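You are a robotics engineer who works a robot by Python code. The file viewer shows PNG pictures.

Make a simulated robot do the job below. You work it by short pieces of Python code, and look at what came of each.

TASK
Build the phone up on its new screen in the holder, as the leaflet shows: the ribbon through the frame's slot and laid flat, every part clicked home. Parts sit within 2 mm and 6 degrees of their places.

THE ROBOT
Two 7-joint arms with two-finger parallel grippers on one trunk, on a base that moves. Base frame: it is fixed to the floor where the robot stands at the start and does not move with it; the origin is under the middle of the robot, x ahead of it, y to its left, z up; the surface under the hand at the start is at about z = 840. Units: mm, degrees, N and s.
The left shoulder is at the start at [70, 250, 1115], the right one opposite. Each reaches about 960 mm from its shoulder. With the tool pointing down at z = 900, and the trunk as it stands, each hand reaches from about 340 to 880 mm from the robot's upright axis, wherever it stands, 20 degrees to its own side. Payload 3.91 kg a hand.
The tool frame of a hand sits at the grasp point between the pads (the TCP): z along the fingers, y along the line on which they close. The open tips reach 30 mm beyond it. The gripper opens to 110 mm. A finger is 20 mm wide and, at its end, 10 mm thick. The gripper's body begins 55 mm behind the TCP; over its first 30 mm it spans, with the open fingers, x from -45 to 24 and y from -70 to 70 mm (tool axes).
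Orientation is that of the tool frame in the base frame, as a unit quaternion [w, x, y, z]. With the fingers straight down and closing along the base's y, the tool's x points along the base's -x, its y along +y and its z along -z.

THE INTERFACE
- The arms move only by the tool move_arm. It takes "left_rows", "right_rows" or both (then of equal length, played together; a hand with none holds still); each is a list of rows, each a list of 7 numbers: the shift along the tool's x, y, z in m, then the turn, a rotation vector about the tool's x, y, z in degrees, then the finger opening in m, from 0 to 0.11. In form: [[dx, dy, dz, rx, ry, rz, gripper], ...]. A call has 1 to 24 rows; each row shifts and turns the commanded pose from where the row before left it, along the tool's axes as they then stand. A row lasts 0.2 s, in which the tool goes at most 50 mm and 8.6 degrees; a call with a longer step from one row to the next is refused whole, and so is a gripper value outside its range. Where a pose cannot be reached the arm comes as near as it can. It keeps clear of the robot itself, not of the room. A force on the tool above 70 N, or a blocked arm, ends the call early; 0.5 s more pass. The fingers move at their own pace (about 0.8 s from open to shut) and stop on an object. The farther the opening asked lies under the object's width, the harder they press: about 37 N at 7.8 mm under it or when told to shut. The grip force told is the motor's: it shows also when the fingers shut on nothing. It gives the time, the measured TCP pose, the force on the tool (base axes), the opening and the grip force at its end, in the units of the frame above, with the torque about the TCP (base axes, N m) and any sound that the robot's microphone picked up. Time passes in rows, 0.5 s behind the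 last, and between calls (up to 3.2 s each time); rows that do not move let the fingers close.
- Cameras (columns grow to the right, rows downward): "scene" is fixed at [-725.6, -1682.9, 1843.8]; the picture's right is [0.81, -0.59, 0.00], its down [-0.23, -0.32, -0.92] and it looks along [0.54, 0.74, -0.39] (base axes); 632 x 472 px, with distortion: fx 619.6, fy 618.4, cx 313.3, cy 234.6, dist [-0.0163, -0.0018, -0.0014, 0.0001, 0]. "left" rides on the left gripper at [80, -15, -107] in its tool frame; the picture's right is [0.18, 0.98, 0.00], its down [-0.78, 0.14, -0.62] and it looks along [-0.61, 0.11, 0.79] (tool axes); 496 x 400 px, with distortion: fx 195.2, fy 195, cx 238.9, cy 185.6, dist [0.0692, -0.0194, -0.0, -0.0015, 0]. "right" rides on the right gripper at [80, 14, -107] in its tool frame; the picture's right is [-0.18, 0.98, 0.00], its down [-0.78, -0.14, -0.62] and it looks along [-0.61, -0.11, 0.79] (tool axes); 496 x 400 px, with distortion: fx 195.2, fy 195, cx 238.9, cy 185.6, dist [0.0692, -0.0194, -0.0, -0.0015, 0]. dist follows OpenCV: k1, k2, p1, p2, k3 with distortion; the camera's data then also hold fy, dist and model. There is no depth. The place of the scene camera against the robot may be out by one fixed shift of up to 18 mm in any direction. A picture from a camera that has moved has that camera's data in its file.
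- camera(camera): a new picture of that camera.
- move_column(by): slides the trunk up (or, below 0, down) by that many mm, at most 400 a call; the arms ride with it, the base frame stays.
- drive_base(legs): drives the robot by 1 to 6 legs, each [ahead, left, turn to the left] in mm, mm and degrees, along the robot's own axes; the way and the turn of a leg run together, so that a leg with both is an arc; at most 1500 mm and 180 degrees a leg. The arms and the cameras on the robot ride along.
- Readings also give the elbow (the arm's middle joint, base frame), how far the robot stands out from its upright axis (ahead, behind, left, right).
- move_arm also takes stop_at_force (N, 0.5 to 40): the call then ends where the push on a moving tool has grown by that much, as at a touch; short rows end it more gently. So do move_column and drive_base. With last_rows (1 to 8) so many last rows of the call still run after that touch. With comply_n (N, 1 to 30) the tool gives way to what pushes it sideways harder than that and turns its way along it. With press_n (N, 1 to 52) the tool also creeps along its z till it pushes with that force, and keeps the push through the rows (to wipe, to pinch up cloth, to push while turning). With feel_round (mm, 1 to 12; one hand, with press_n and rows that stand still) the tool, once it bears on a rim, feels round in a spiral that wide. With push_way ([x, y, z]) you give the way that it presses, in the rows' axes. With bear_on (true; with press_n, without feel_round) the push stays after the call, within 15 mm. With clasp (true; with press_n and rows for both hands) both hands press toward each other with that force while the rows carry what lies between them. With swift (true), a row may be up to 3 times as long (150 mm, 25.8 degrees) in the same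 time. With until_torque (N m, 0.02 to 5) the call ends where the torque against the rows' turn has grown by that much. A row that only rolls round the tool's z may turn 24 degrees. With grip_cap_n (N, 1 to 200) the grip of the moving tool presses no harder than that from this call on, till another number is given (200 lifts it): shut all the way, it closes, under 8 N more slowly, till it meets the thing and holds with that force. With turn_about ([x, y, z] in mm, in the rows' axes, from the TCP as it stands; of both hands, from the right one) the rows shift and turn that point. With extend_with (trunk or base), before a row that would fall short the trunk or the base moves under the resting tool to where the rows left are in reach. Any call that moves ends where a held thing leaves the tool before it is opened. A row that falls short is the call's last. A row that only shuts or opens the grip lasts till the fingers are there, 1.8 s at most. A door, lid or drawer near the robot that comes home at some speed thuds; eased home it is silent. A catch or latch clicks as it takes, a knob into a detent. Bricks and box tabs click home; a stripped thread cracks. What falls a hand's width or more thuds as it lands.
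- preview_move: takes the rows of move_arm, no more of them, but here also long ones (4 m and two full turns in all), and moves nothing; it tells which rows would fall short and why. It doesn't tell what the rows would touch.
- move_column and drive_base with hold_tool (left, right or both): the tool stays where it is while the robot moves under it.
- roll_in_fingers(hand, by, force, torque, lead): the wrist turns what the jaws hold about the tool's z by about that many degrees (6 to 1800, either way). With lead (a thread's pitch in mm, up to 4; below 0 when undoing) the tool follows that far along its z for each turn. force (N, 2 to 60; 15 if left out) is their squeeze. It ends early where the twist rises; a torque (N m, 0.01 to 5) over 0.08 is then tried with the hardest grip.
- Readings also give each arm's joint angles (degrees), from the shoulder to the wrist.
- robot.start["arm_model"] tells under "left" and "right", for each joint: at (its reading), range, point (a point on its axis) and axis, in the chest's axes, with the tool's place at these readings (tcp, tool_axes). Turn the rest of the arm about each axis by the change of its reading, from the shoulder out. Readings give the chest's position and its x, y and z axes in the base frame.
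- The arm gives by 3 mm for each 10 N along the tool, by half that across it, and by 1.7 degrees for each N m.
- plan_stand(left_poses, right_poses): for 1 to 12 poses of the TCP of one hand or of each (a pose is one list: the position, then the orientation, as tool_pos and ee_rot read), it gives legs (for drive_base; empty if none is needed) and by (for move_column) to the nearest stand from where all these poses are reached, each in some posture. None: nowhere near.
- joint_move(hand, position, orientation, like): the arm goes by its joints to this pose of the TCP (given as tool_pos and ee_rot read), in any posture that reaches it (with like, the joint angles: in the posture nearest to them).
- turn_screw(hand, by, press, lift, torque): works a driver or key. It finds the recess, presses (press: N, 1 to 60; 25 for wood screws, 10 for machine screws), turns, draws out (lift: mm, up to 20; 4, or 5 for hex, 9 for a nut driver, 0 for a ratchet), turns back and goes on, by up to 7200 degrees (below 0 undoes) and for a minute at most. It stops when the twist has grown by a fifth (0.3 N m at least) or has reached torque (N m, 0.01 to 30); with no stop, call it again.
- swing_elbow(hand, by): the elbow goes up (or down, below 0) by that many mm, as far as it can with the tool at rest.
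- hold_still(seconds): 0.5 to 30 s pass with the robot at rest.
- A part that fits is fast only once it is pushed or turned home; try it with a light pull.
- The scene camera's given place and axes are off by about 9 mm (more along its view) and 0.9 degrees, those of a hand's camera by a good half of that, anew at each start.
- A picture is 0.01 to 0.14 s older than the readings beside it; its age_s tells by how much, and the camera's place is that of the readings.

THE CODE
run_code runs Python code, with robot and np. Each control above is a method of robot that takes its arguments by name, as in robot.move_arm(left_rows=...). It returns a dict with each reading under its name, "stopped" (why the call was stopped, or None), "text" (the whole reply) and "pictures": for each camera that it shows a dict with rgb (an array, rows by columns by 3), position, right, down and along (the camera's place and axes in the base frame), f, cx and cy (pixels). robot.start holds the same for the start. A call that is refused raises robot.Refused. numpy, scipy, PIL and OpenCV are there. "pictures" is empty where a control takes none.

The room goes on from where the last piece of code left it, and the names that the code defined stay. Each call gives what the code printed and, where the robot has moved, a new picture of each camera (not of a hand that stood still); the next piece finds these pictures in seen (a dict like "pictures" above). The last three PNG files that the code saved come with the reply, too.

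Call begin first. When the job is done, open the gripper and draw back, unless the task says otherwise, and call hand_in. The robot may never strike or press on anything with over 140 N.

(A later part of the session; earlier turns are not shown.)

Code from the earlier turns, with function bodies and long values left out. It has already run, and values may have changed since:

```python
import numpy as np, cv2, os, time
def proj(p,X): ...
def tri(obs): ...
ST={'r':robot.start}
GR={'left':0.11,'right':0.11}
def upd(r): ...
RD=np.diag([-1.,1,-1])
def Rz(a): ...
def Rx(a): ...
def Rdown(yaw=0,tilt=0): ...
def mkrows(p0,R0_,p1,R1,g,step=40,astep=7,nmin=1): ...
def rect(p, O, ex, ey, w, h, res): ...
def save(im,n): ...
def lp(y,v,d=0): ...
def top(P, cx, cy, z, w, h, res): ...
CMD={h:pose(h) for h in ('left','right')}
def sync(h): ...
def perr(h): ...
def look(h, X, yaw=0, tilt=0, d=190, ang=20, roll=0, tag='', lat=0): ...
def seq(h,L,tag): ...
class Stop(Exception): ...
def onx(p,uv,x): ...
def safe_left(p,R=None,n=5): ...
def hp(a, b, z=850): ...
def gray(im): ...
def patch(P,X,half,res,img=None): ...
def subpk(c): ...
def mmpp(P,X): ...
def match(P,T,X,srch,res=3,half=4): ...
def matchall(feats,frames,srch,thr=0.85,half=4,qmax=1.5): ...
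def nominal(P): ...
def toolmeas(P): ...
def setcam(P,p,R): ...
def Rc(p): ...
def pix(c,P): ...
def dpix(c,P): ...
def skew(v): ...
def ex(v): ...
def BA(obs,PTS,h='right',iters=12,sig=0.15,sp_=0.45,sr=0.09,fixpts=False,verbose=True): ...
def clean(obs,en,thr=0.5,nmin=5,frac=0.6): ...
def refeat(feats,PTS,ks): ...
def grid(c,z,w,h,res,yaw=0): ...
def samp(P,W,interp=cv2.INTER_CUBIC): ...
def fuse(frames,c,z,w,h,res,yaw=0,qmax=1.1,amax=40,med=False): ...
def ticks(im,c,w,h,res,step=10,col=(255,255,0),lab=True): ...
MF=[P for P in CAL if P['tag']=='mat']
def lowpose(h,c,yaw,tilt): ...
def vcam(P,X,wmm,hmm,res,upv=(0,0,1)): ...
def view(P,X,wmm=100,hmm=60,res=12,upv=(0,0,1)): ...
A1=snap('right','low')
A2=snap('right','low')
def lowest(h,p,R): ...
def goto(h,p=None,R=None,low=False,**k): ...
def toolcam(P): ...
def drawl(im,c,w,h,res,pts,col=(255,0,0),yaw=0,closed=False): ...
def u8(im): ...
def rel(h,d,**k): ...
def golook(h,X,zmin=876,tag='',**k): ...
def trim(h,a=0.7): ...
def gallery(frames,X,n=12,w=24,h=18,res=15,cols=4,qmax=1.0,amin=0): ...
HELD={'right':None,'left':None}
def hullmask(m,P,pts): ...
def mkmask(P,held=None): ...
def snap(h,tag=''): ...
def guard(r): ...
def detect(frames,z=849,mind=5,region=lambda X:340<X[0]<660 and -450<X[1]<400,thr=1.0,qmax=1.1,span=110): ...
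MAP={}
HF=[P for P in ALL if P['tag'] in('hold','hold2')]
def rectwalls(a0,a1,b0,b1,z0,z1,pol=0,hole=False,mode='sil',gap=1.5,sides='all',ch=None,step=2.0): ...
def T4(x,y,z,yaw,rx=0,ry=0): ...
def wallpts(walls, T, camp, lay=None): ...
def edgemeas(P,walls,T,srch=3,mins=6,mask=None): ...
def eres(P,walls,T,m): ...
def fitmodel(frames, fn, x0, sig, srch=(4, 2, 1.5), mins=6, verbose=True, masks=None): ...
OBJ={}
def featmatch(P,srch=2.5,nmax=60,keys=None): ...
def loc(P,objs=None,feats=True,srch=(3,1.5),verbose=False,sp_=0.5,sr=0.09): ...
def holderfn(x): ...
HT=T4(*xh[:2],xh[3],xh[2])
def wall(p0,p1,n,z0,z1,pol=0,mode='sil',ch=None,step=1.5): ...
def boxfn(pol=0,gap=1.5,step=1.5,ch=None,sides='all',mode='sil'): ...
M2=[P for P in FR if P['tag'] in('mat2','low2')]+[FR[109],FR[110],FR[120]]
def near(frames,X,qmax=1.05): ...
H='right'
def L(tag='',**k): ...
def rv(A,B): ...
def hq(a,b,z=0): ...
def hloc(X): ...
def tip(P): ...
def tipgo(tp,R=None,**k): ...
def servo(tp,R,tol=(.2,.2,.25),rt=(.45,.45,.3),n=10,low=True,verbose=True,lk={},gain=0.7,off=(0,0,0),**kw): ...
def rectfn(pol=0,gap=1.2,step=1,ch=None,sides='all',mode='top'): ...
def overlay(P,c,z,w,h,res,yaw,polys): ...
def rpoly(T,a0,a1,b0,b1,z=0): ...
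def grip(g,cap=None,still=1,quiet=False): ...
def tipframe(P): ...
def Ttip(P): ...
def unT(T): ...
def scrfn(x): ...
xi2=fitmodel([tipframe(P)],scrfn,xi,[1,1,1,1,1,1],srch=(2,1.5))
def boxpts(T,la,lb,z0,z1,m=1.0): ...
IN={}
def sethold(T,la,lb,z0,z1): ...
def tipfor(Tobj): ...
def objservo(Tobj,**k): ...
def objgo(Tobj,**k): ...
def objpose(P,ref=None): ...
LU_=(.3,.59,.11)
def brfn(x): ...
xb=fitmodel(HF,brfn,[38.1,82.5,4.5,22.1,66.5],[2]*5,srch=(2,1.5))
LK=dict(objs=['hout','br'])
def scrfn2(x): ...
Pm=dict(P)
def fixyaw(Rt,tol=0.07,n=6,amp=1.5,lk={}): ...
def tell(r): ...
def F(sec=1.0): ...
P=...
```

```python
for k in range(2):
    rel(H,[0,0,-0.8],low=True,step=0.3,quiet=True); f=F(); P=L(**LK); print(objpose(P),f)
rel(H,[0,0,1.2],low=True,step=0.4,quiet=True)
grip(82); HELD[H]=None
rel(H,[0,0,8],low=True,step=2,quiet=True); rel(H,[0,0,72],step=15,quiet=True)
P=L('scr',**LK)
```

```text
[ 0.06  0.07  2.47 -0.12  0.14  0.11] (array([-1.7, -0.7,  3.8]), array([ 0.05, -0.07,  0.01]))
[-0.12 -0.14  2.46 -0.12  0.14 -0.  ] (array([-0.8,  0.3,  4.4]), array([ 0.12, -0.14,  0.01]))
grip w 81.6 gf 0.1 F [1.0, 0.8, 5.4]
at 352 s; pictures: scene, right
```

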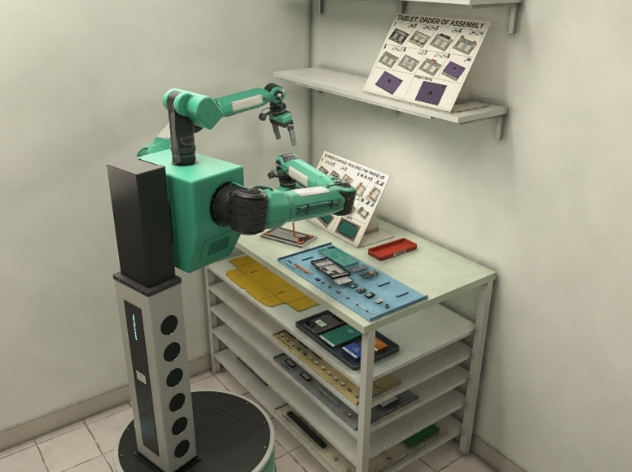

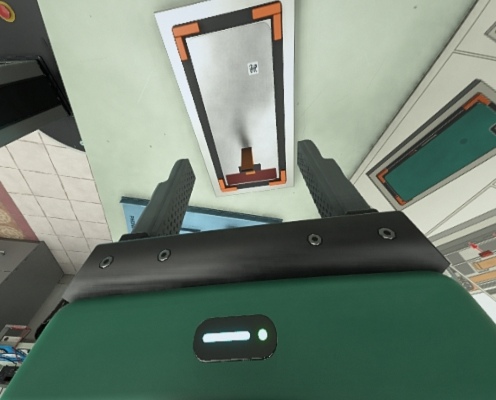

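```python
goto(H,g=110,quiet=True); trim(H,.7)
SV=[P]
for (a,b),yaw in [((0,40),-68),((10,-30),-30),((15,-25),22),((15,50),22),((15,-90),22)]:
    tipgo(hq(a,b,76),Rdown(yaw),quiet=True,still=1); SV.append(L('scr',**LK)); print(SV[-1]['q'])
def scrfn3(x):
    return rectwalls(-35.8,35.8,-79.92,79.92,0,0,pol=-1,gap=9,step=2,ch=LU_,mode='top',sides=('a0','a1','b1'))+[wall((-31,-62.3),(-14,-62.3),(0,1),.3,.3,1,'top'),wall((14,-62.3),(31,-62.3),(0,1),.3,.3,1,'top')],HT@T4(*x)
fitmodel(SV,scrfn3,[0,0,2.35,0,0,0],[1]*6,srch=(2,1.5))
ims=[]
for Q in (SV[3],SV[4],SV[5]):
    im=u8(rect(Q,hq(0,10,75),-HT[:3,1],(0,0,-1),70,80,7)); ims.append(im)
save(np.hstack(ims),'a.png')
```

```text
(354, 0.13, 4, 0.19)
(268, 0.17, 9, 0.14)
(334, 0.15, 9, 0.13)
(331, 0.12, 10, 0.17)
(317, 0.14, 11, 0.1)
fit [-0.04  0.28  1.53 -0.11 -0.42  0.03] sd [0.02 0.03 0.05 0.02 0.06 0.1 ] n 1126 med 0.13
at 360 s; pictures: scene, right, a.png
```

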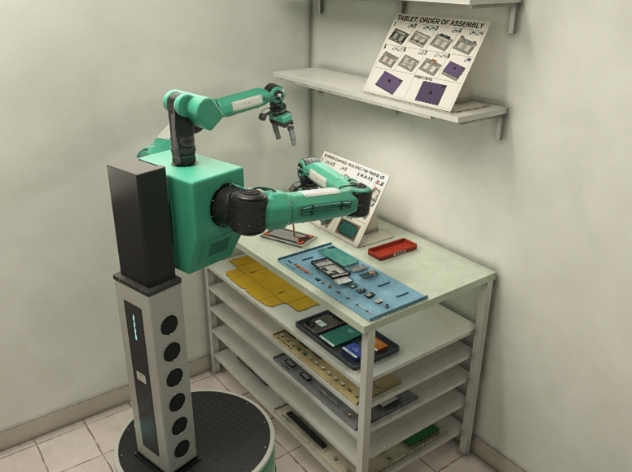

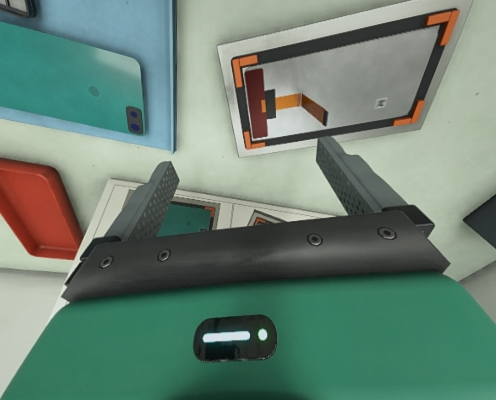

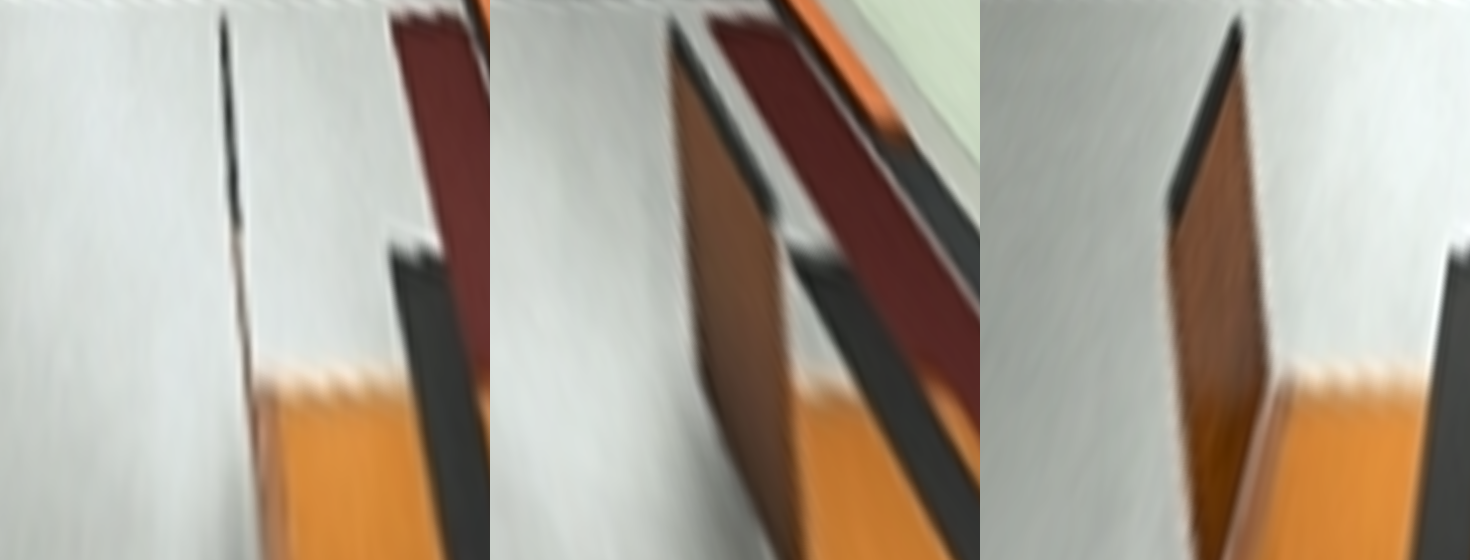

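```python
def scrfn3(x):
    return rectwalls(-35.8,35.8,-79.92,79.92,-x[6],0,pol=-1,gap=9,step=2,ch=LU_,mode='sil',sides=('a0','a1','b1')),HT@T4(*x[:6])
fitmodel(SV,scrfn3,[0,0,2.35,0,0,0,1.3],[1]*7,srch=(2,1.5))
def hrect(**k):
    f=rectfn(**k)
    def fn(x):
        w,T=f(x); return w,HT@T
    return fn
print('red'); fitmodel(SV,hrect(pol=1,gap=2,sides=('a0','a1','b1')),[0,-70.6,2.7,0,66,16.6],[1,1,2,1,1,0],srch=(2,1.5))
def tri_patch(frames,X,ref=0,half=5,srch=3):
    T,_=patch(frames[ref],X,half,3); o=[(frames[ref],proj(frames[ref],X)[0])]
    for i,P in enumerate(frames):
        if i!=ref:
            r=match(P,T,X,srch,half=half)
            if r and r[1]>0.75: o.append((P,proj(P,r[0])[0]))
    return tri(o)
X,e=tri_patch(SV,hq(18,50,2.4),4,half=7); print('QR',hloc(X),e)
ims=[]
for Q in (SV[2],SV[4],SV[5]):
    uv=proj(Q,hq(0,-24,58))[0]; x0,y0=int(uv[0])-25,int(uv[1])-25; print(x0,y0)
    ims.append(cv2.resize(Q['rgb'][y0:y0+50,x0:x0+50],None,fx=10,fy=10,interpolation=cv2.INTER_CUBIC))
save(np.hstack(ims),'a.png')
```

```text
fit [ 0.05  0.29  1.54 -0.1  -0.38  0.44  1.09] sd [0.03 0.04 0.09 0.02 0.07 0.17 0.31] n 982 med 0.14
red
fit [ -0.4  -70.4    2.28  -0.23  65.73  16.6 ] sd [0.04 0.05 0.1  0.08 0.08 0.  ] n 387 med 0.06
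QR [18.15 49.81  1.84] [array([-0.2, -0. ]), array([-0. ,  0.1]), array([-0.1, -0.1]), array([ 0.2, -0.2]), array([-0.1,  0.1]), array([-0. ,  0.1])]
209 113
127 122
297 93
at 360 s; pictures: a.png
```

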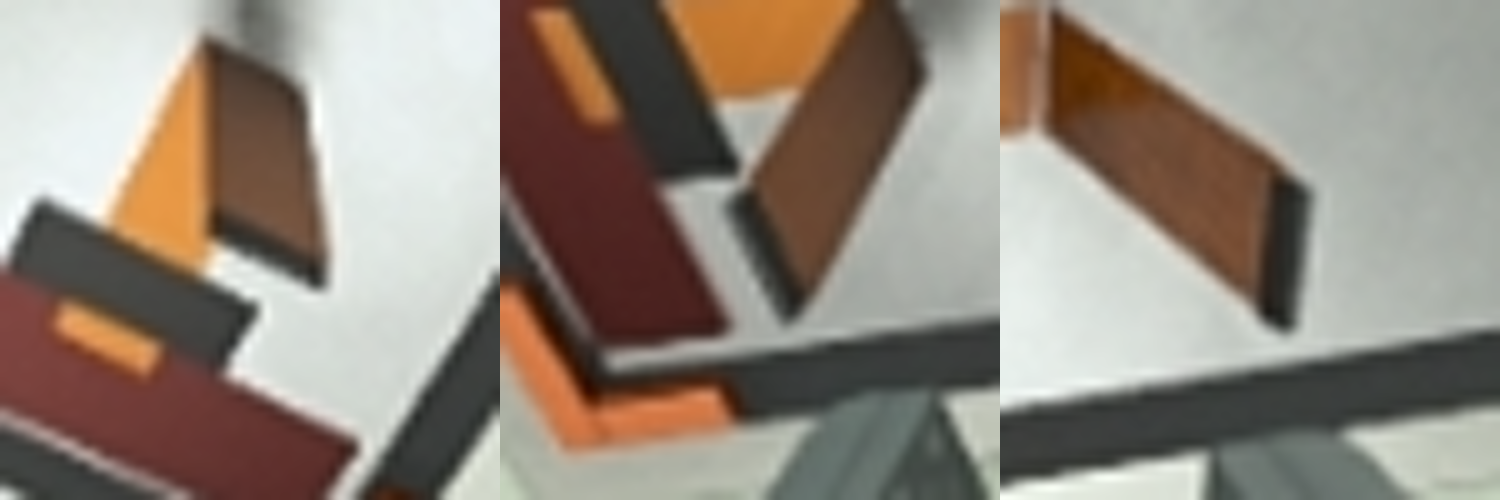

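```python
def px(x0,y0,u,v,f=10): return (x0+(u+.5)/f-.5,y0+(v+.5)/f-.5)
X1,e=tri([(SV[2],px(209,113,212,230)),(SV[4],px(127,122,727-500,200)),(SV[5],px(297,93,1310-1000,190))]); print(hloc(X1),e)
X2,e=tri([(SV[2],px(209,113,326,290)),(SV[4],px(127,122,790-500,322)),(SV[5],px(297,93,1295-1000,332))]); print(hloc(X2),e)
X3,e=tri([(SV[2],px(209,113,205,38)),(SV[5],px(297,93,1050-1000,8))]); print(hloc(X3),e)
# frame model from the first survey
FF=[P for P in MF if P['id']<48]+[A1,A2]
for P in (A1,A2): P['pm'],P['Rm']=toolmeas(P); setcam(P,P['pm'].copy(),P['Rm'].copy())
def frfn(x):
    X,Y,z0,yaw,la,lb,h=x
    return rectwalls(-la/2,la/2,-lb/2,lb/2,0,h,pol=1,gap=9,step=2,ch=LU_),T4(X,Y,z0,yaw)
xf=fitmodel(near(FF[:-2],(470,-39,853),1.3),frfn,[470.5,-38.5,850.3,-.3,75,164,8.5],[2]*7,srch=(3,1.5))
c=xf[:2]; 
im=u8(fuse(near(FF[:-2],(470,-39,853),1.6),c,852.6,180,90,8.5,yaw=xf[3],amax=32)); save(ticks(im,(0,0),180,90,8.5,5),'a.png')
```

```text
[ -5.64 -22.26  61.2 ] [array([-0.5, -0.5]), array([0.2, 0.7]), array([-0.2, -0. ])]
[  5.05 -22.2   61.48] [array([-0. , -0.5]), array([-0.2,  0.3]), array([-0.1,  0.1])]
[ -5.83 -27.19   4.88] [array([-0., -0.]), array([-0.,  0.])]
fit [470.95 -37.95 850.07  -0.45  74.68 164.36   7.65] sd [0.01 0.02 0.06 0.01 0.03 0.04 0.08] n 2675 med 0.22
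at 360 s; pictures: a.png
```

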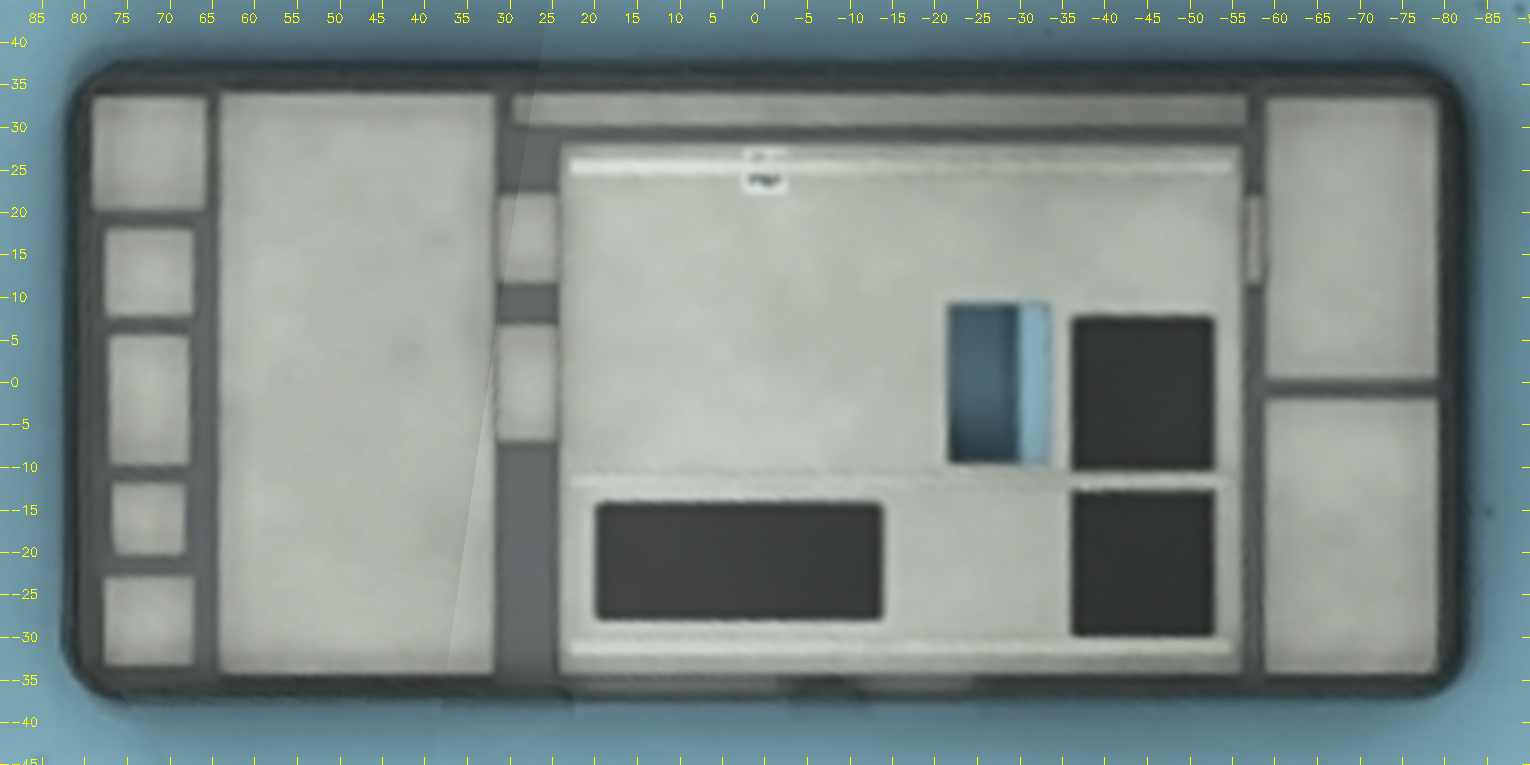

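```python
PK=dict(cam1=[20.1,33.7,65.6,79.0],cam2=[7.7,18.3,67.1,77.6],ear=[-9.8,5.8,67.6,77.2],cam3=[-20.4,-11.7,68,76.7],motor=[-33.3,-22.8,67.1,77.6],main=[-34.4,34,31.7,64.2],
 coax=[30.2,34,-56.7,29.5],batt=[-34.4,28,-56.2,24.1],sub=[.3,33.5,-79.3,-58.9],spk=[-34.3,-1.7,-79.3,-58.9],nflex=[11.6,22.1,24.5,31.5],nrib=[-7,6.8,24.5,31.5])
PADS=dict(p1=[-28,-14,-14,20],p2=[-30,-12.5,-53,-36],p3=[-10.5,7.9,-53,-36]); SLOT=[-9.6,9.4,-33.6,-21.5]
def pkwalls(nm,v,hw,step=1.2):
    W=rectwalls(*v,0,hw,pol=1,hole=True,gap=1.3,step=step if v[1]-v[0]<20 and v[3]-v[2]<20 else 2*step,ch=LU_)
    lim=[v[1]>31,v[0]<-31,v[3]>76,v[2]<-76]
    for w,l in zip(W,lim):
        if l: w['mode']='front'
    if nm in('nflex','nrib'): W=W[:2]
    if nm=='batt':
        W=W[:1]+[wall((-29,v[3]),(-13,v[3]),(0,-1),0,hw,1,ch=LU_),wall((-29,v[2]),(-13,v[2]),(0,1),0,hw,1,ch=LU_),wall((-9,v[2]),(10,v[2]),(0,1),0,hw,1,ch=LU_)]
    if nm=='main': W=W[:3]+[wall((-33,v[2]),(-9,v[2]),(0,1),0,hw,1,ch=LU_),wall((24,v[2]),(33,v[2]),(0,1),0,hw,1,ch=LU_)]
    return W
FN=near(FF[:-2],(470,-39,853),1.5); FT0=T4(xf[0],xf[1],852.5,xf[3])
def fpad(x): return sum([rectwalls(*x[1+4*i:5+4*i],0,0,pol=1,gap=2,step=1.5,ch=LU_,mode='top') for i in range(3)],[]),FT0@T4(0,0,x[0],0)
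xp=fitmodel(FN,fpad,[0]+PADS['p1']+PADS['p2']+PADS['p3'],[1]*13,srch=(2,1.5))
for nm,v in PK.items():
    print(nm,end=' '); x=fitmodel(FN,lambda x:(pkwalls(nm,x[:4],x[5]),FT0@T4(0,0,x[4],0)),v+[0,1.5],[.5]*4+[.4,.5],srch=(2,1.5))
```

```text
fit [  0.01 -28.05 -14.03 -13.96  20.04 -30.   -12.65 -52.97 -35.98 -10.51   7.89 -53.   -35.99] sd [0.02 0.02 0.02 0.03 0.03 0.03 0.03 0.03 0.03 0.03 0.03 0.03 0.03] n 2320 med 0.07
cam1 fit [20.3  33.66 65.73 79.24  0.04  0.92] sd [0.04 0.06 0.04 0.05 0.08 0.12] n 404 med 0.11
cam2 fit [ 7.64 18.14 67.23 77.75  0.02  1.67] sd [0.05 0.05 0.05 0.05 0.08 0.13] n 338 med 0.09
ear fit [-9.86  5.66 67.71 77.29  0.07  1.72] sd [0.05 0.05 0.04 0.04 0.07 0.11] n 390 med 0.07
cam3 fit [-20.35 -11.8   68.24  76.8    0.05   1.73] sd [0.05 0.05 0.05 0.06 0.09 0.14] n 223 med 0.08
motor fit [-33.33 -22.8   67.21  77.76   0.11   1.75] sd [0.05 0.04 0.05 0.05 0.08 0.13] n 262 med 0.08
main fit [-34.39  34.16  31.71  64.26   0.02   1.84] sd [0.04 0.04 0.02 0.02 0.05 0.08] n 946 med 0.09
coax fit [ 30.2   34.02 -56.75  29.71  -0.02   0.95] sd [0.02 0.04 0.08 0.07 0.06 0.09] n 1147 med 0.12
batt fit [-34.4   28.12 -56.24  24.29  -0.1    1.74] sd [0.5  0.02 0.02 0.03 0.04 0.1 ] n 1230 med 0.09
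sub fit [  0.11  33.62 -79.32 -58.88  -0.03   1.51] sd [0.04 0.06 0.05 0.04 0.08 0.15] n 631 med 0.1
spk fit [-34.42  -1.88 -79.26 -58.75   0.03   1.64] sd [0.06 0.04 0.04 0.04 0.07 0.15] n 574 med 0.08
nflex fit [11.59 22.22 24.5  31.5  -0.13  1.77] sd [0.06 0.06 0.5  0.5  0.14 0.24] n 132 med 0.08
nrib fit [-7.01  6.85 24.5  31.5  -0.13  1.74] sd [0.06 0.06 0.5  0.5  0.14 0.24] n 136 med 0.07
at 360 s; pictures: none, as the robot has not moved
```

```python
PK=dict(cam1=[20.2,33.72,65.73,79.25],cam2=[7.64,18.16,67.23,77.75],ear=[-9.86,5.67,67.72,77.27],cam3=[-20.35,-11.8,68.23,76.78],motor=[-33.33,-22.8,67.22,77.75],main=[-34.39,34.16,31.72,64.26],
 coax=[30.2,34.1,-56.75,29.71],batt=[-34.4,28.12,-56.24,24.27],sub=[.12,33.63,-79.28,-58.8],spk=[-34.4,-1.88,-79.26,-58.76],nflex=[11.6,22.2,24.3,31.7],nrib=[-7.03,6.85,24.3,31.7])
PADS=dict(p1=[-28.03,-14.03,-14,20.02],p2=[-30,-12.65,-53,-36],p3=[-10.5,7.9,-53,-36])
FW_={nm:pkwalls(nm,v,1.75) for nm,v in PK.items() if nm!='coax'}
FW_.update({nm:rectwalls(*v,0,0,pol=1,gap=2,step=2,ch=LU_,mode='top') for nm,v in PADS.items()})
def fwalls(names=None): return sum([FW_[k] for k in (names or FW_)],[])
OBJ['f0']=(fwalls(),FT0)
for P in (A1,A2): mkmask(P); loc(P,objs=['f0'],feats=False,verbose=True,srch=(4,2,1.5))
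def side(P,T,a,b0,b1,z0,z1,res):
    im=rect(P,T[:3,:3]@[a,b1,z1]+T[:3,3],-T[:3,1],-T[:3,2],b1-b0,z1-z0,res).astype(np.float32)
    im=u8(255*(np.clip(im,0,255)/255)**0.5)
    for z in range(int(z0)+1,int(z1)): 
        v=int((z1-z)*res); cv2.line(im,(0,v),(14,v),(255,255,0),1); cv2.putText(im,str(z),(16,v+4),0,.4,(255,255,0),1)
    for b in range(int(np.ceil(b0/2))*2,int(b1),2):
        u=int((b1-b)*res); cv2.line(im,(u,0),(u,8),(255,255,0),1); cv2.putText(im,str(b),(u-10,20),0,.4,(255,255,0),1)
    return im
save(np.vstack([side(A1,FT0,-37.5,-32,32,-6,10,24),side(A2,FT0,-37.5,-32,32,-6,10,24),side(A2,FT0,36.2,-32,32,-3,9,24)]),'a.png')
del OBJ['f0']
def ffn(x): return fwalls(),T4(*x)
FR2=near(M2,(477,-117,856),1.2); print([P['id'] for P in FR2])
for i,(a,b) in enumerate([(0,0)]):
    pts=[(PK['cam3'],(335,455)),(PADS['p1'],(522,496))]
im=u8(fuse(FR2,(477,-117),856,200,120,7,amax=30)); save(ticks(im,(477,-117),200,120,7,10),'b.png')
```

```text
61 d [ 1.56 -0.38  0.4   0.05  0.02  0.03] sd [0.11 0.06 0.06] (395, 0.15, 0, 0)
62 d [ 1.24  0.26 -0.28  0.03  0.06  0.03] sd [0.12 0.07 0.06] (366, 0.15, 0, 0)
[83, 84, 88, 97, 103, 104, 105, 109]
at 360 s; pictures: a.png, b.png
```

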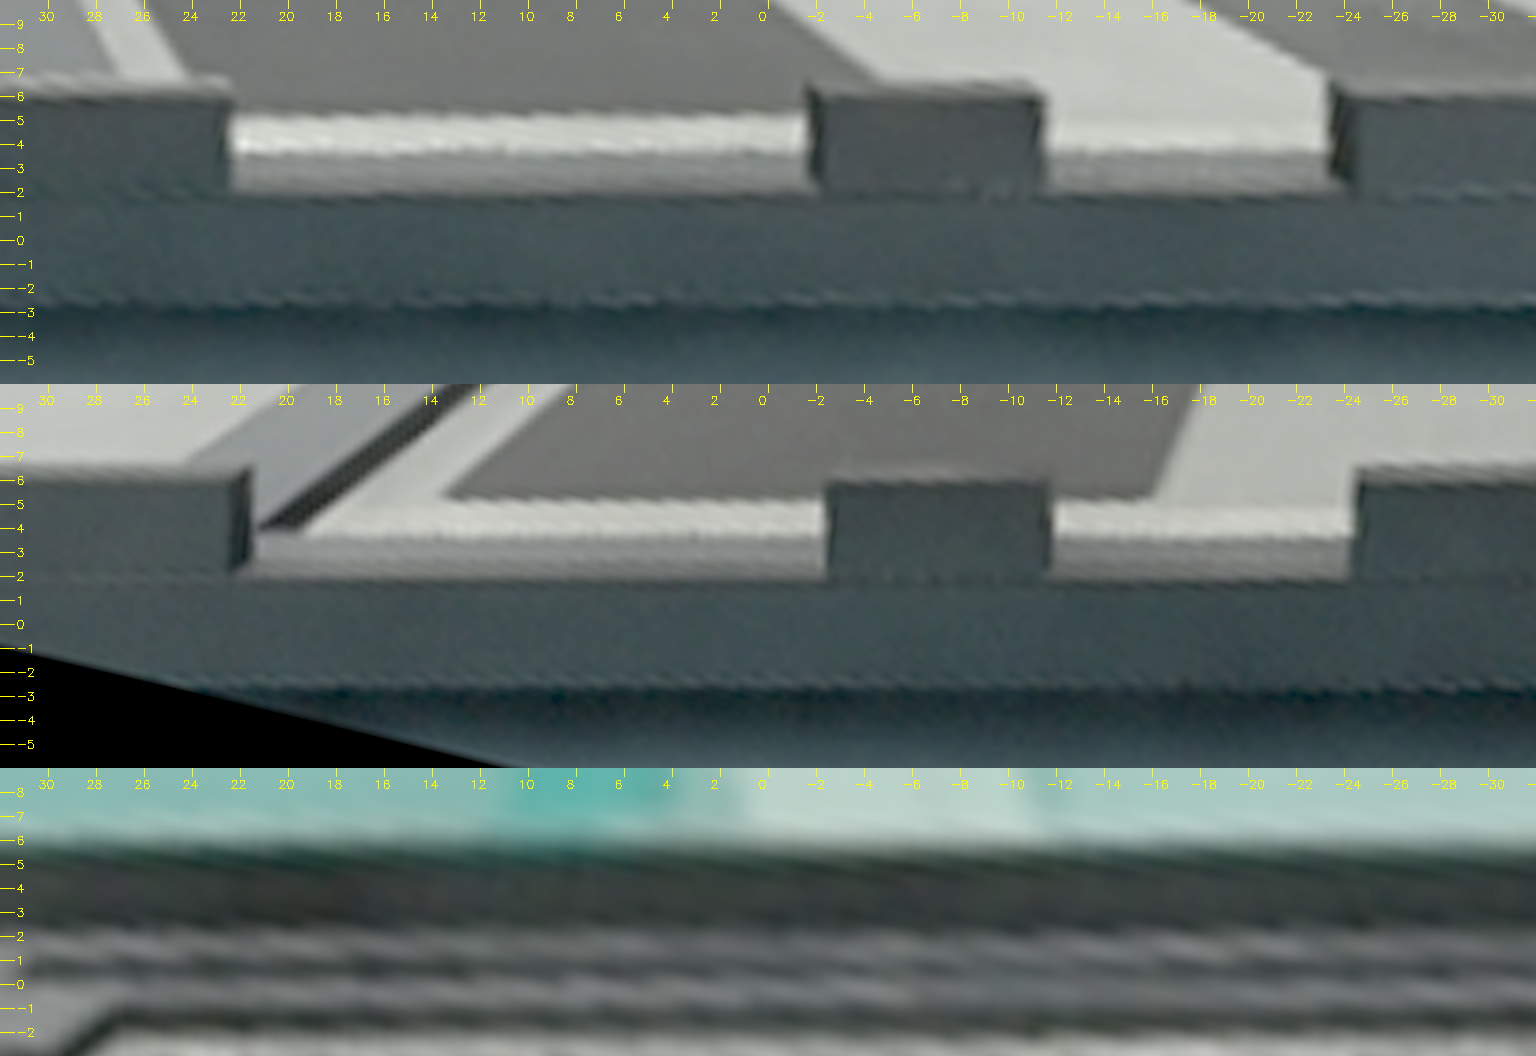

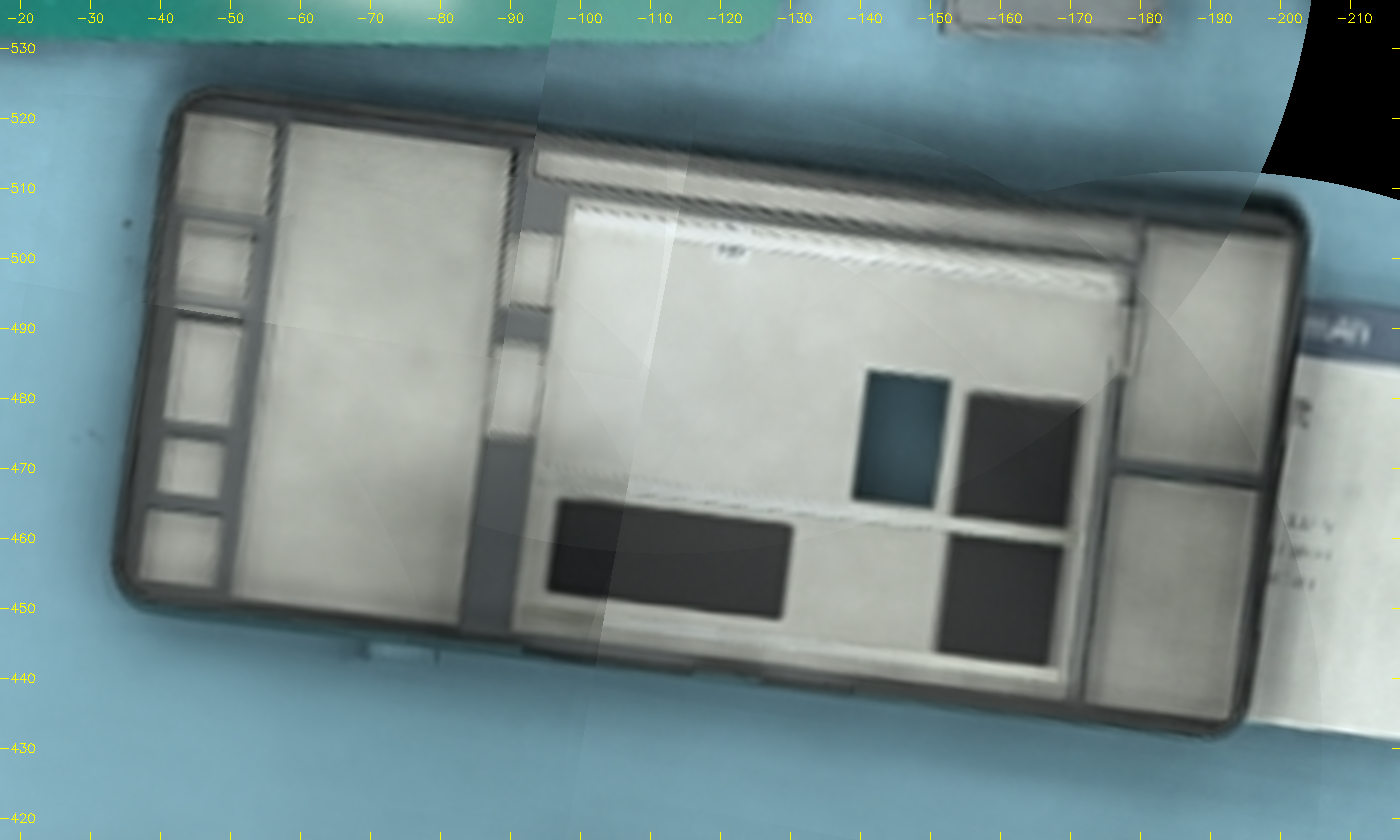

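```python
xq=fitmodel(FR2,lambda x:(fwalls(['p1','p2','p3']),T4(*x)),[478.7,-118.3,855.7,-6,-2,0],[2,2,2,2,2,2],srch=(4,2))
xq=fitmodel(FR2,ffn,xq,[2,2,2,2,2,2],srch=(2,1.5))
TF=T4(*xq); OBJ['fmat']=(fwalls(),TF)
TG=TF@T4(0,0,-0.8,-90)   # wanted tip frame
Rg=TG[:3,:3]@RD
tipgo(hq(15,-130,80),Rdown(-10),quiet=True)
tipgo(TG[:3,3]+[0,0,60],Rg,g=86,quiet=True); trim(H,.6)
tipgo(TG[:3,3]+[0,0,16],low=True,step=15,quiet=True)
LK=dict(objs=['fmat'])
P=servo(TG[:3,3]+[0,0,12],Rg,tol=(.8,.8,1),lk=LK)
P=servo(TG[:3,3]+[0,0,6],Rg,tol=(.8,.8,1),lk=LK,off=(0,-.35,0))
rel(H,[0,0,-4],low=True,step=1,stop_at_force=3,quiet=True)
P=servo(TG[:3,3],Rg,tol=(.5,.4,.5),lk=LK,off=(0,-.35,0))
```

```text
fit [ 477.75 -118.42  855.36   -7.43   -3.25    1.35] sd [0.02 0.02 0.08 0.04 0.09 0.18] n 700 med 0.08
fit [ 477.72 -118.44  855.49   -7.45   -3.1     1.28] sd [0.01 0.01 0.02 0.01 0.02 0.04] n 2680 med 0.12
  servo n 3 err [ 0.26 -0.05  0.98  0.16 -0.19 -0.04] (482, 0.11, 56, 0.12) F [0.6, 0.6, 0.1]
  servo n 3 err [-0.   -0.3   0.59  0.07 -0.26 -0.04] (451, 0.11, 55, 0.1) F [-0.4, 0.0, -0.2]
  servo n 2 err [ 0.13  0.39 -0.39  0.13 -0.21 -0.03] (429, 0.12, 53, 0.12) F [-0.5, 0.3, 0.6]
at 370 s; pictures: scene, right
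```

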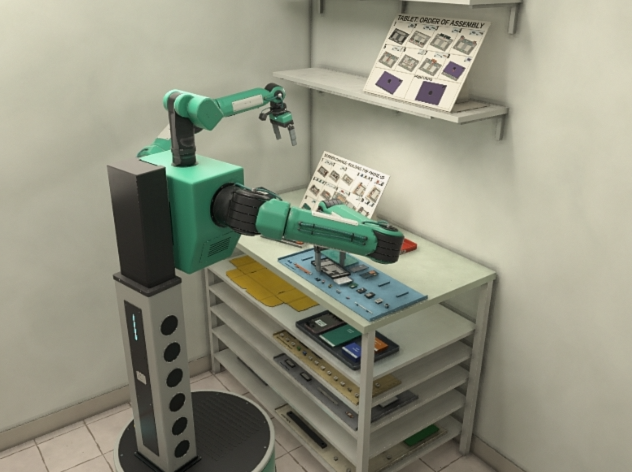

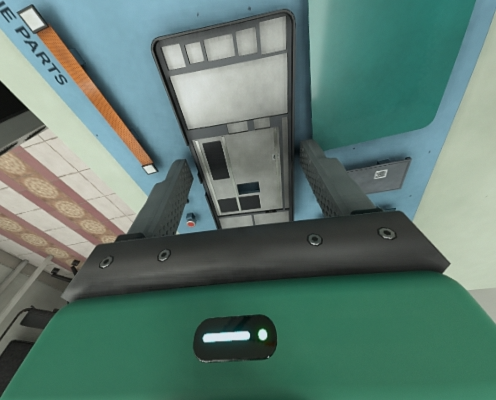

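```python
grip(79); grip(0,18,still=3)
P=L('held',**LK)
x0=unT(np.linalg.inv(Ttip(P))@TF); print(x0)
xi=fitmodel([tipframe(P)],ffn,x0,[1]*6,srch=(2,1.5))
rel(H,[0,0,12],low=True,step=1.5,stop_at_force=4)
rel(H,[0,0,35],step=8,quiet=True)
P=snap(H,'held'); xi=fitmodel([tipframe(P)],ffn,xi,[1]*6,srch=(2,1.5))
del OBJ['fmat']
```

```text
grip w 78.3 gf 0.1 F [0.8, -0.2, 0.2]
grip w 74.5 gf 17.3 F [0.1, 1.1, -0.4]
[-0.02 -0.33  1.11 89.86 -0.14 -0.32]
fit [ 0.08 -0.28  0.91 89.88 -0.28  0.14] sd [0.02 0.03 0.07 0.02 0.06 0.17] n 425 med 0.09
right p [ 480.  -117.   895.8] ypr [-97.34  -3.01  -1.43] F [0.6, -1.1, -0.6] w 74.5 gf 17.7 stop None
fit [ 0.08 -0.27  0.93 89.87 -0.26  0.13] sd [0.02 0.03 0.07 0.02 0.06 0.17] n 425 med 0.09
at 375 s; pictures: scene, right
```

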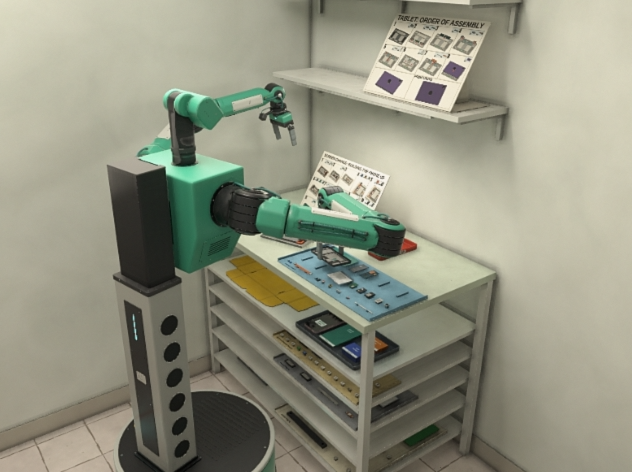

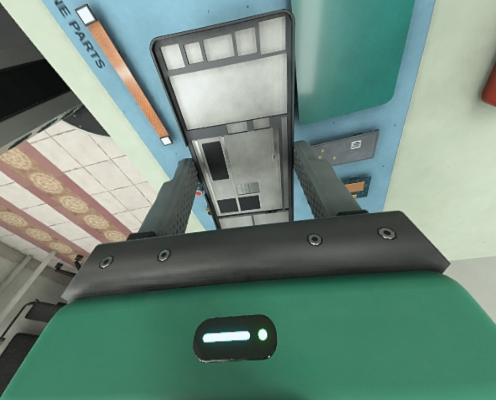

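```python
sethold(T4(*xi),75,164.5,-2.6,6)
for k in [k for k,m in MAP.items() if (430<m['X'][0]<527 and -205<m['X'][1]<-30 and m['X'][2]>848)]: del MAP[k]
rel(H,[0,0,45],step=15,quiet=True)
objgo(HT@T4(-0.2,5.3,85,0),step=20,astep=3,quiet=True); trim(H,.6)
objgo(HT@T4(-0.2,5.3,68,0),step=8,still=1,quiet=True)
LK=dict(objs=['hout','br'])
P=L('thread',**LK); print(objpose(P),P['q'],P['sd'],objpose(dict(p=P['pm'],R=P['Rm'])))
def crop(P,X,n=40,f=8):
    uv=proj(P,X)[0]; x0,y0=int(uv[0])-n,int(uv[1])-n
    im=np.pad(P['rgb'],((n*2,n*2),(n*2,n*2),(0,0)))[y0+2*n:y0+4*n,x0+2*n:x0+4*n]
    return cv2.resize(im[::-1,::-1],None,fx=f,fy=f,interpolation=cv2.INTER_CUBIC)
i1=crop(P,(Ttip(P)@IN['T']@[0,-27,0,1])[:3])
r=objgo(HT@T4(-0.2,4.7,54,0),step=2,stop_at_force=2.5)
P=L('thread',**LK); print(objpose(P),P['q'])
save(np.hstack([i1,crop(P,(Ttip(P)@IN['T']@[0,-27,0,1])[:3])]),'a.png')
```

```text
[-0.71  5.16 67.18 -0.34  0.04 -0.03] (17, 0.08, 0, 0) [0.38 0.19 0.49] [-0.55  4.49 67.07 -0.34 -0.01 -0.04]
right p [519.7 216.6 935.7] ypr [-68.14   0.29   0.22] F [-0.6, 0.5, 0.4] w 74.5 gf 17.8 stop None
[-0.48  4.2  55.51 -0.37 -0.09 -0.08] (33, 0.13, 1, 0.03)
at 384 s; pictures: scene, right, a.png
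```

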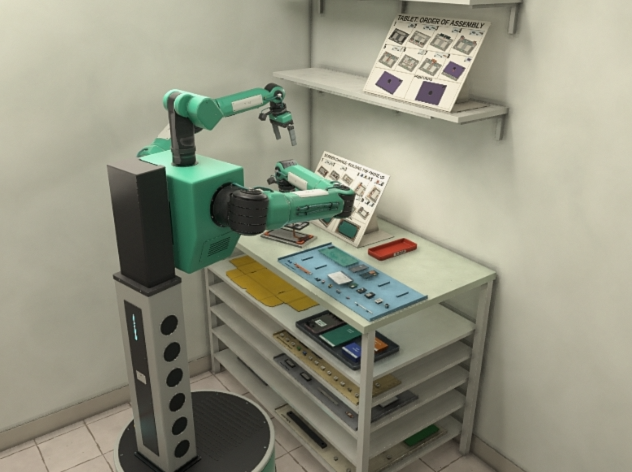

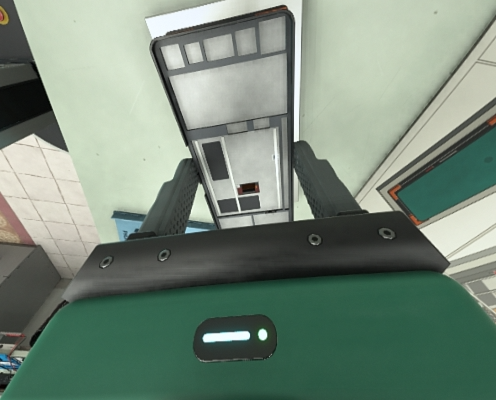

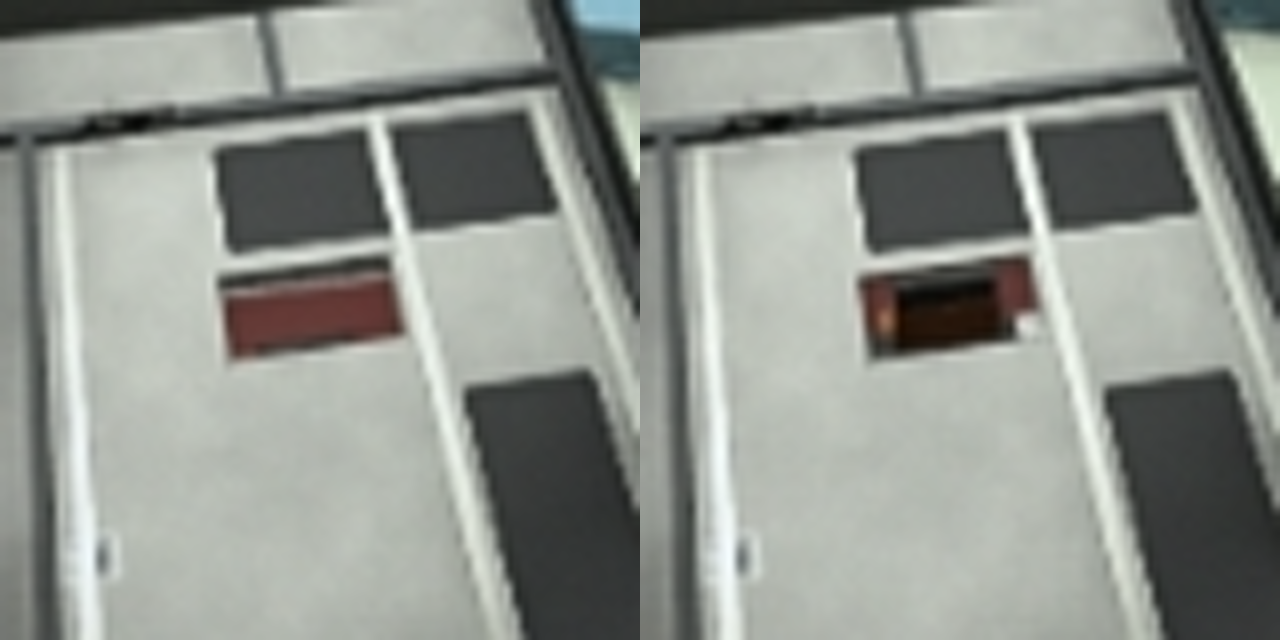

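```python
r=objgo(HT@T4(0,2.5,32,0),step=3,stop_at_force=3,quiet=True); print(r['stopped'])
r=objgo(HT@T4(0.1,0.3,13,0),step=3,stop_at_force=3,low=True,quiet=True); print(r['stopped'])
P=fixyaw(tipfor(HT)[1],lk=LK,amp=1.2,tol=0.08)
P=objservo(HT@T4(.12,0,9,0),tol=(.25,.25,.6),rt=(.3,.3,.3),lk=LK,gain=.5); print(objpose(P),P['sd'])
```

```text
None
None
  yaw err 0.28  yaw err -0.39  yaw err 0.24  yaw err -0.09  yaw err -0.04
  servo n 11 err [-0.26  0.22 -0.32 -0.08  0.17 -0.04] (87, 0.17, 0, 0) F [0.1, -0.6, -0.8]
[-0.1  -0.26  9.32  0.04 -0.17 -0.08] [0.08 0.07 0.16]
at 397 s; pictures: scene, right
```

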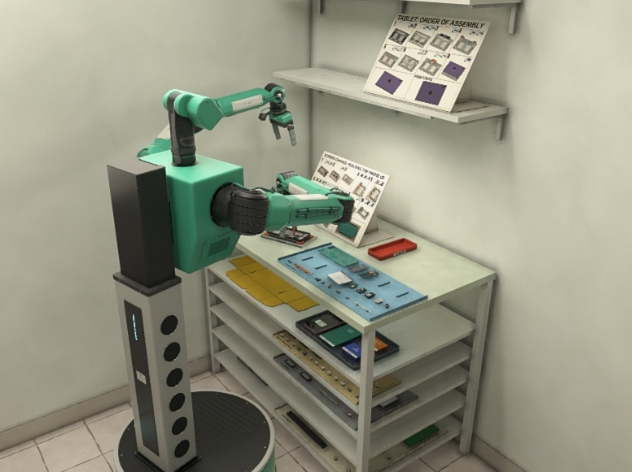

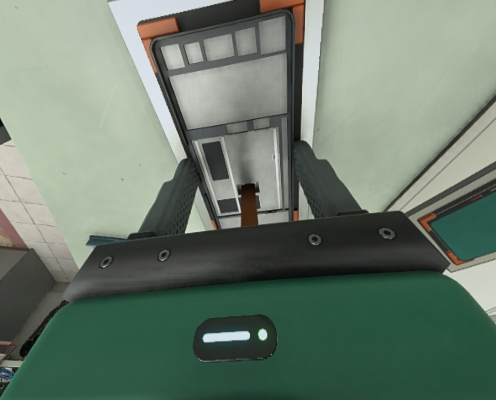

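```python
KNOWN=('time_s','left_','right_','right joints','left joints','trunk travel','robot x','stands out','chest','stops so far')
def tell(r):
    for l in r['text'].split('\n'):
        if not l.startswith(KNOWN) and l.strip(): print('   >>',l)
_ma=robot.move_arm
def upd(r):
    ST['r']=r; tell(r); return r
def descend(Tt,fmax=5,dz=1.0,n=14,lk={},ref=None,corr=0.5,zmin=-1.0,inhand=None):
    # lowers the held part toward the pose Tt; prints its pose against Tt
    P=L(**lk); o=objpose(P,Tt); f=np.zeros(3)
    for k in range(n):
        d=np.array([-o[0]*corr,-o[1]*corr,0])*(1 if f[2]<2 else 0); d[:2]=np.clip(d[:2],-.4,.4)
        r=rel(H,Tt[:3,:3]@d+[0,0,-dz],low=True,step=0.5,quiet=True,still=3); f=np.array(r[H+'_ft_force']); P=L(**lk); o=objpose(P,Tt)
        print('  ',o,'F',f@Tt[:3,:3],'M',np.array(r[H+'_wrist_torque'])@Tt[:3,:3])
        if f[2]>fmax or o[2]<zmin: break
    return P,o,f
P,o,f=descend(HT@T4(.12,0,3.7,0),fmax=6,lk=LK)
print(ST['r']['text'])
```

```text
[ 0.45  0.27  4.31  0.03 -0.14 -0.11] F [ 0.95 -0.06 -0.2 ] M [ 0.01 -0.03  0.  ]
   [ 0.3   0.23  3.02  0.07 -0.13 -0.05] F [-0.6  -0.41 -0.1 ] M [ 0.01 -0.04  0.01]
   [-0.22 -0.06  2.91  0.03 -0.13 -0.03] F [-0.33  0.78 -0.6 ] M [-0.01 -0.01  0.01]
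   [ 0.11  0.12  1.56  0.04 -0.19 -0.04] F [ 0.07 -0.35  0.3 ] M [0.02 0.   0.01]
   [-0.32 -0.17  1.45  0.01 -0.11 -0.05] F [0.39 0.17 0.6 ] M [ 0.03  0.01 -0.04]
   >> heard: snap
   >> heard: snap
   [ 0.28  0.12 -0.5   0.06 -0.04 -0.  ] F [ 0.35 -1.    0.8 ] M [ 0.08  0.06 -0.01]
   [ 0.3   0.12 -0.49  0.05 -0.05 -0.  ] F [-0.84 -0.2  -0.5 ] M [0.07 0.03 0.  ]
   [-0.17  0.1  -0.5   0.09 -0.06 -0.02] F [0.43 0.26 2.2 ] M [ 0.07  0.02 -0.02]
   [-0.29  0.1  -0.59  0.06 -0.02 -0.04] F [1.11 0.09 5.3 ] M [ 0.08  0.02 -0.03]
   [-0.29  0.09 -0.6   0.06 -0.02 -0.04] F [ 0.96 -0.28  6.6 ] M [ 0.03  0.05 -0.05]
time_s: 409.7
left_tool_pos: [680.8, 471.1, 1180.2]
left_ee_rot: [0.128, 0.001, 0.992, -0.002]
left_ft_force: [-0.1, -0.8, 0.8]
left_mean force: [0.02, 0.05, 0.18]
left_wrist_torque: [-0.02, -0.01, 0.02]
left_gripper_width: 110.1
left_grasp_force: 0.1
left_joint angles: [108.0, 27.6, -99.3, 50.3, -79.4, 84.8, -171.8]
left_elbow: [266.5, 505.6, 1302.9]
right_tool_pos: [522.5, 213.7, 884.1]
right_ee_rot: [-0.001, 0.558, 0.83, 0.002]
right_ft_force: [1.0, 0.1, 6.6]
right_mean force: [1.76, 0.6, 6.59]
right_wrist_torque: [0.01, 0.06, -0.05]
right_gripper_width: 74.5
right_grasp_force: 18.2
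right_joint angles: [75.7, 6.1, -87.6, 77.8, -104.4, 87.5, -26.2]
right_elbow: [472.6, -155.7, 1095.7]
right joints allow a turn about the tool's z of: [220.0, -140.0]
trunk travel left (down, up): [-629.0, 311.0]
robot x, y, heading: [-41.1, -2.3, 14.3]
stands out: [845.0, 290.0, 493.0, 339.0]
chest position: [-33.3, -1.6, 1192.8]
chest axes: [[0.9698, 0.2441, -0.0045], [-0.2441, 0.9698, -0.001], [0.0041, 0.0021, 1.0]]
stops so far: 6
at 410 s; pictures: scene, right
```

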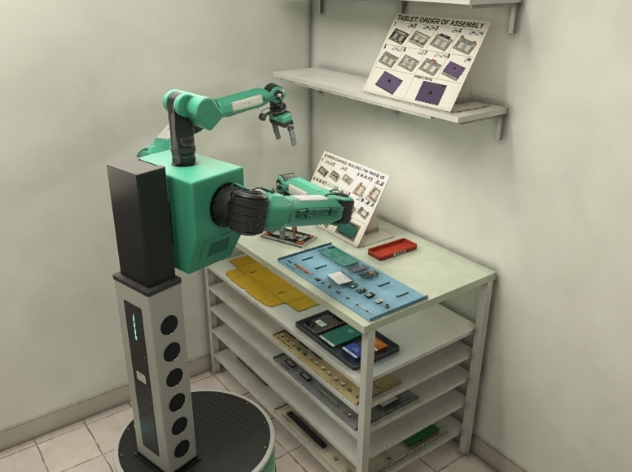

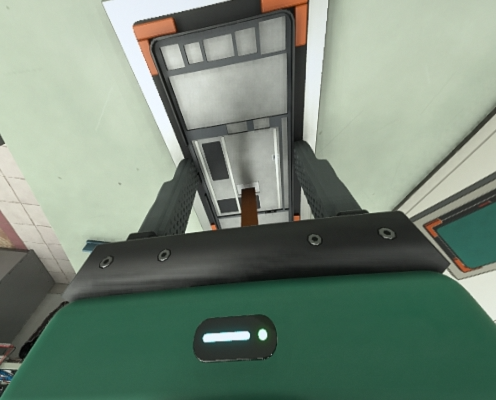

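```python
def tell(r):
    for l in r['text'].split('\n'):
        if not l.startswith(KNOWN) and l.strip() and not any(w in l.lower() for w in ('sound','click','heard','short','thud','crack')): print('   >>',l)
    SND.extend([(r.get('time_s'),l) for l in r['text'].split('\n') if 'heard' in l])
SND=[]
def mF(r=None):
    r=r or ST['r']; return np.array(r.get(H+'_mean force',r[H+'_ft_force']))
def F(sec=1.0):
    r=upd(robot.hold_still(seconds=sec))
    for l in r['text'].split('\n'):
        if 'heard' in l: print('   >>',l)
    return mF(r),np.array(r[H+'_wrist_torque'])
rel(H,[0,0,1.5],low=True,step=0.5,quiet=True)
grip(84); HELD[H]=None
rel(H,[0,0,8],low=True,step=2,quiet=True); rel(H,[0,0,20],step=10,quiet=True,g=110)
FV=[L('fr',**LK)]
tipgo(hq(0,25,30),quiet=True,still=1); FV.append(L('fr',**LK))
tipgo(hq(0,-45,30),quiet=True,still=1); FV.append(L('fr',**LK))
rel(H,[0,0,48],step=15,quiet=True); FV.append(L('fr',**LK))
for (a,b),yaw in [((15,-25),22),((15,60),22),((15,-70),22)]:
    tipgo(hq(a,b,76),Rdown(yaw),quiet=True,still=1); FV.append(L('fr',**LK))
def hfr(x): return fwalls(),HT@T4(*x)
xfr=fitmodel(FV,hfr,[0,0,3.2,0,0,0],[1]*6,srch=(2,1.5))
for Q in FV: fitmodel([Q],hfr,xfr,[1,1,1,1,.05,.05],srch=(1.5,))
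```

```text
grip w 84.3 gf 0.0 F [-0.8, -0.7, 0.3]
fit [0.23 0.2  2.97 0.08 0.11 0.37] sd [0.01 0.01 0.03 0.01 0.03 0.07] n 2813 med 0.15
fit [0.18 0.08 2.83 0.04 0.13 0.36] sd [0.03 0.03 0.08 0.03 0.04 0.05] n 423 med 0.1
fit [0.14 0.1  3.09 0.04 0.14 0.36] sd [0.03 0.05 0.11 0.03 0.04 0.05] n 394 med 0.11
fit [0.17 0.89 3.05 0.09 0.12 0.36] sd [0.03 0.03 0.1  0.04 0.05 0.05] n 297 med 0.12
fit [0.22 0.55 3.11 0.06 0.11 0.37] sd [0.04 0.04 0.15 0.05 0.05 0.05] n 303 med 0.1
fit [0.4  0.31 2.55 0.14 0.07 0.37] sd [0.04 0.03 0.09 0.03 0.05 0.05] n 470 med 0.1
fit [0.3  0.15 3.07 0.09 0.09 0.36] sd [0.05 0.04 0.11 0.04 0.05 0.05] n 463 med 0.1
fit [0.46 0.38 2.56 0.12 0.08 0.38] sd [0.04 0.04 0.1  0.03 0.05 0.05] n 464 med 0.09
at 422 s; pictures: scene, right
```

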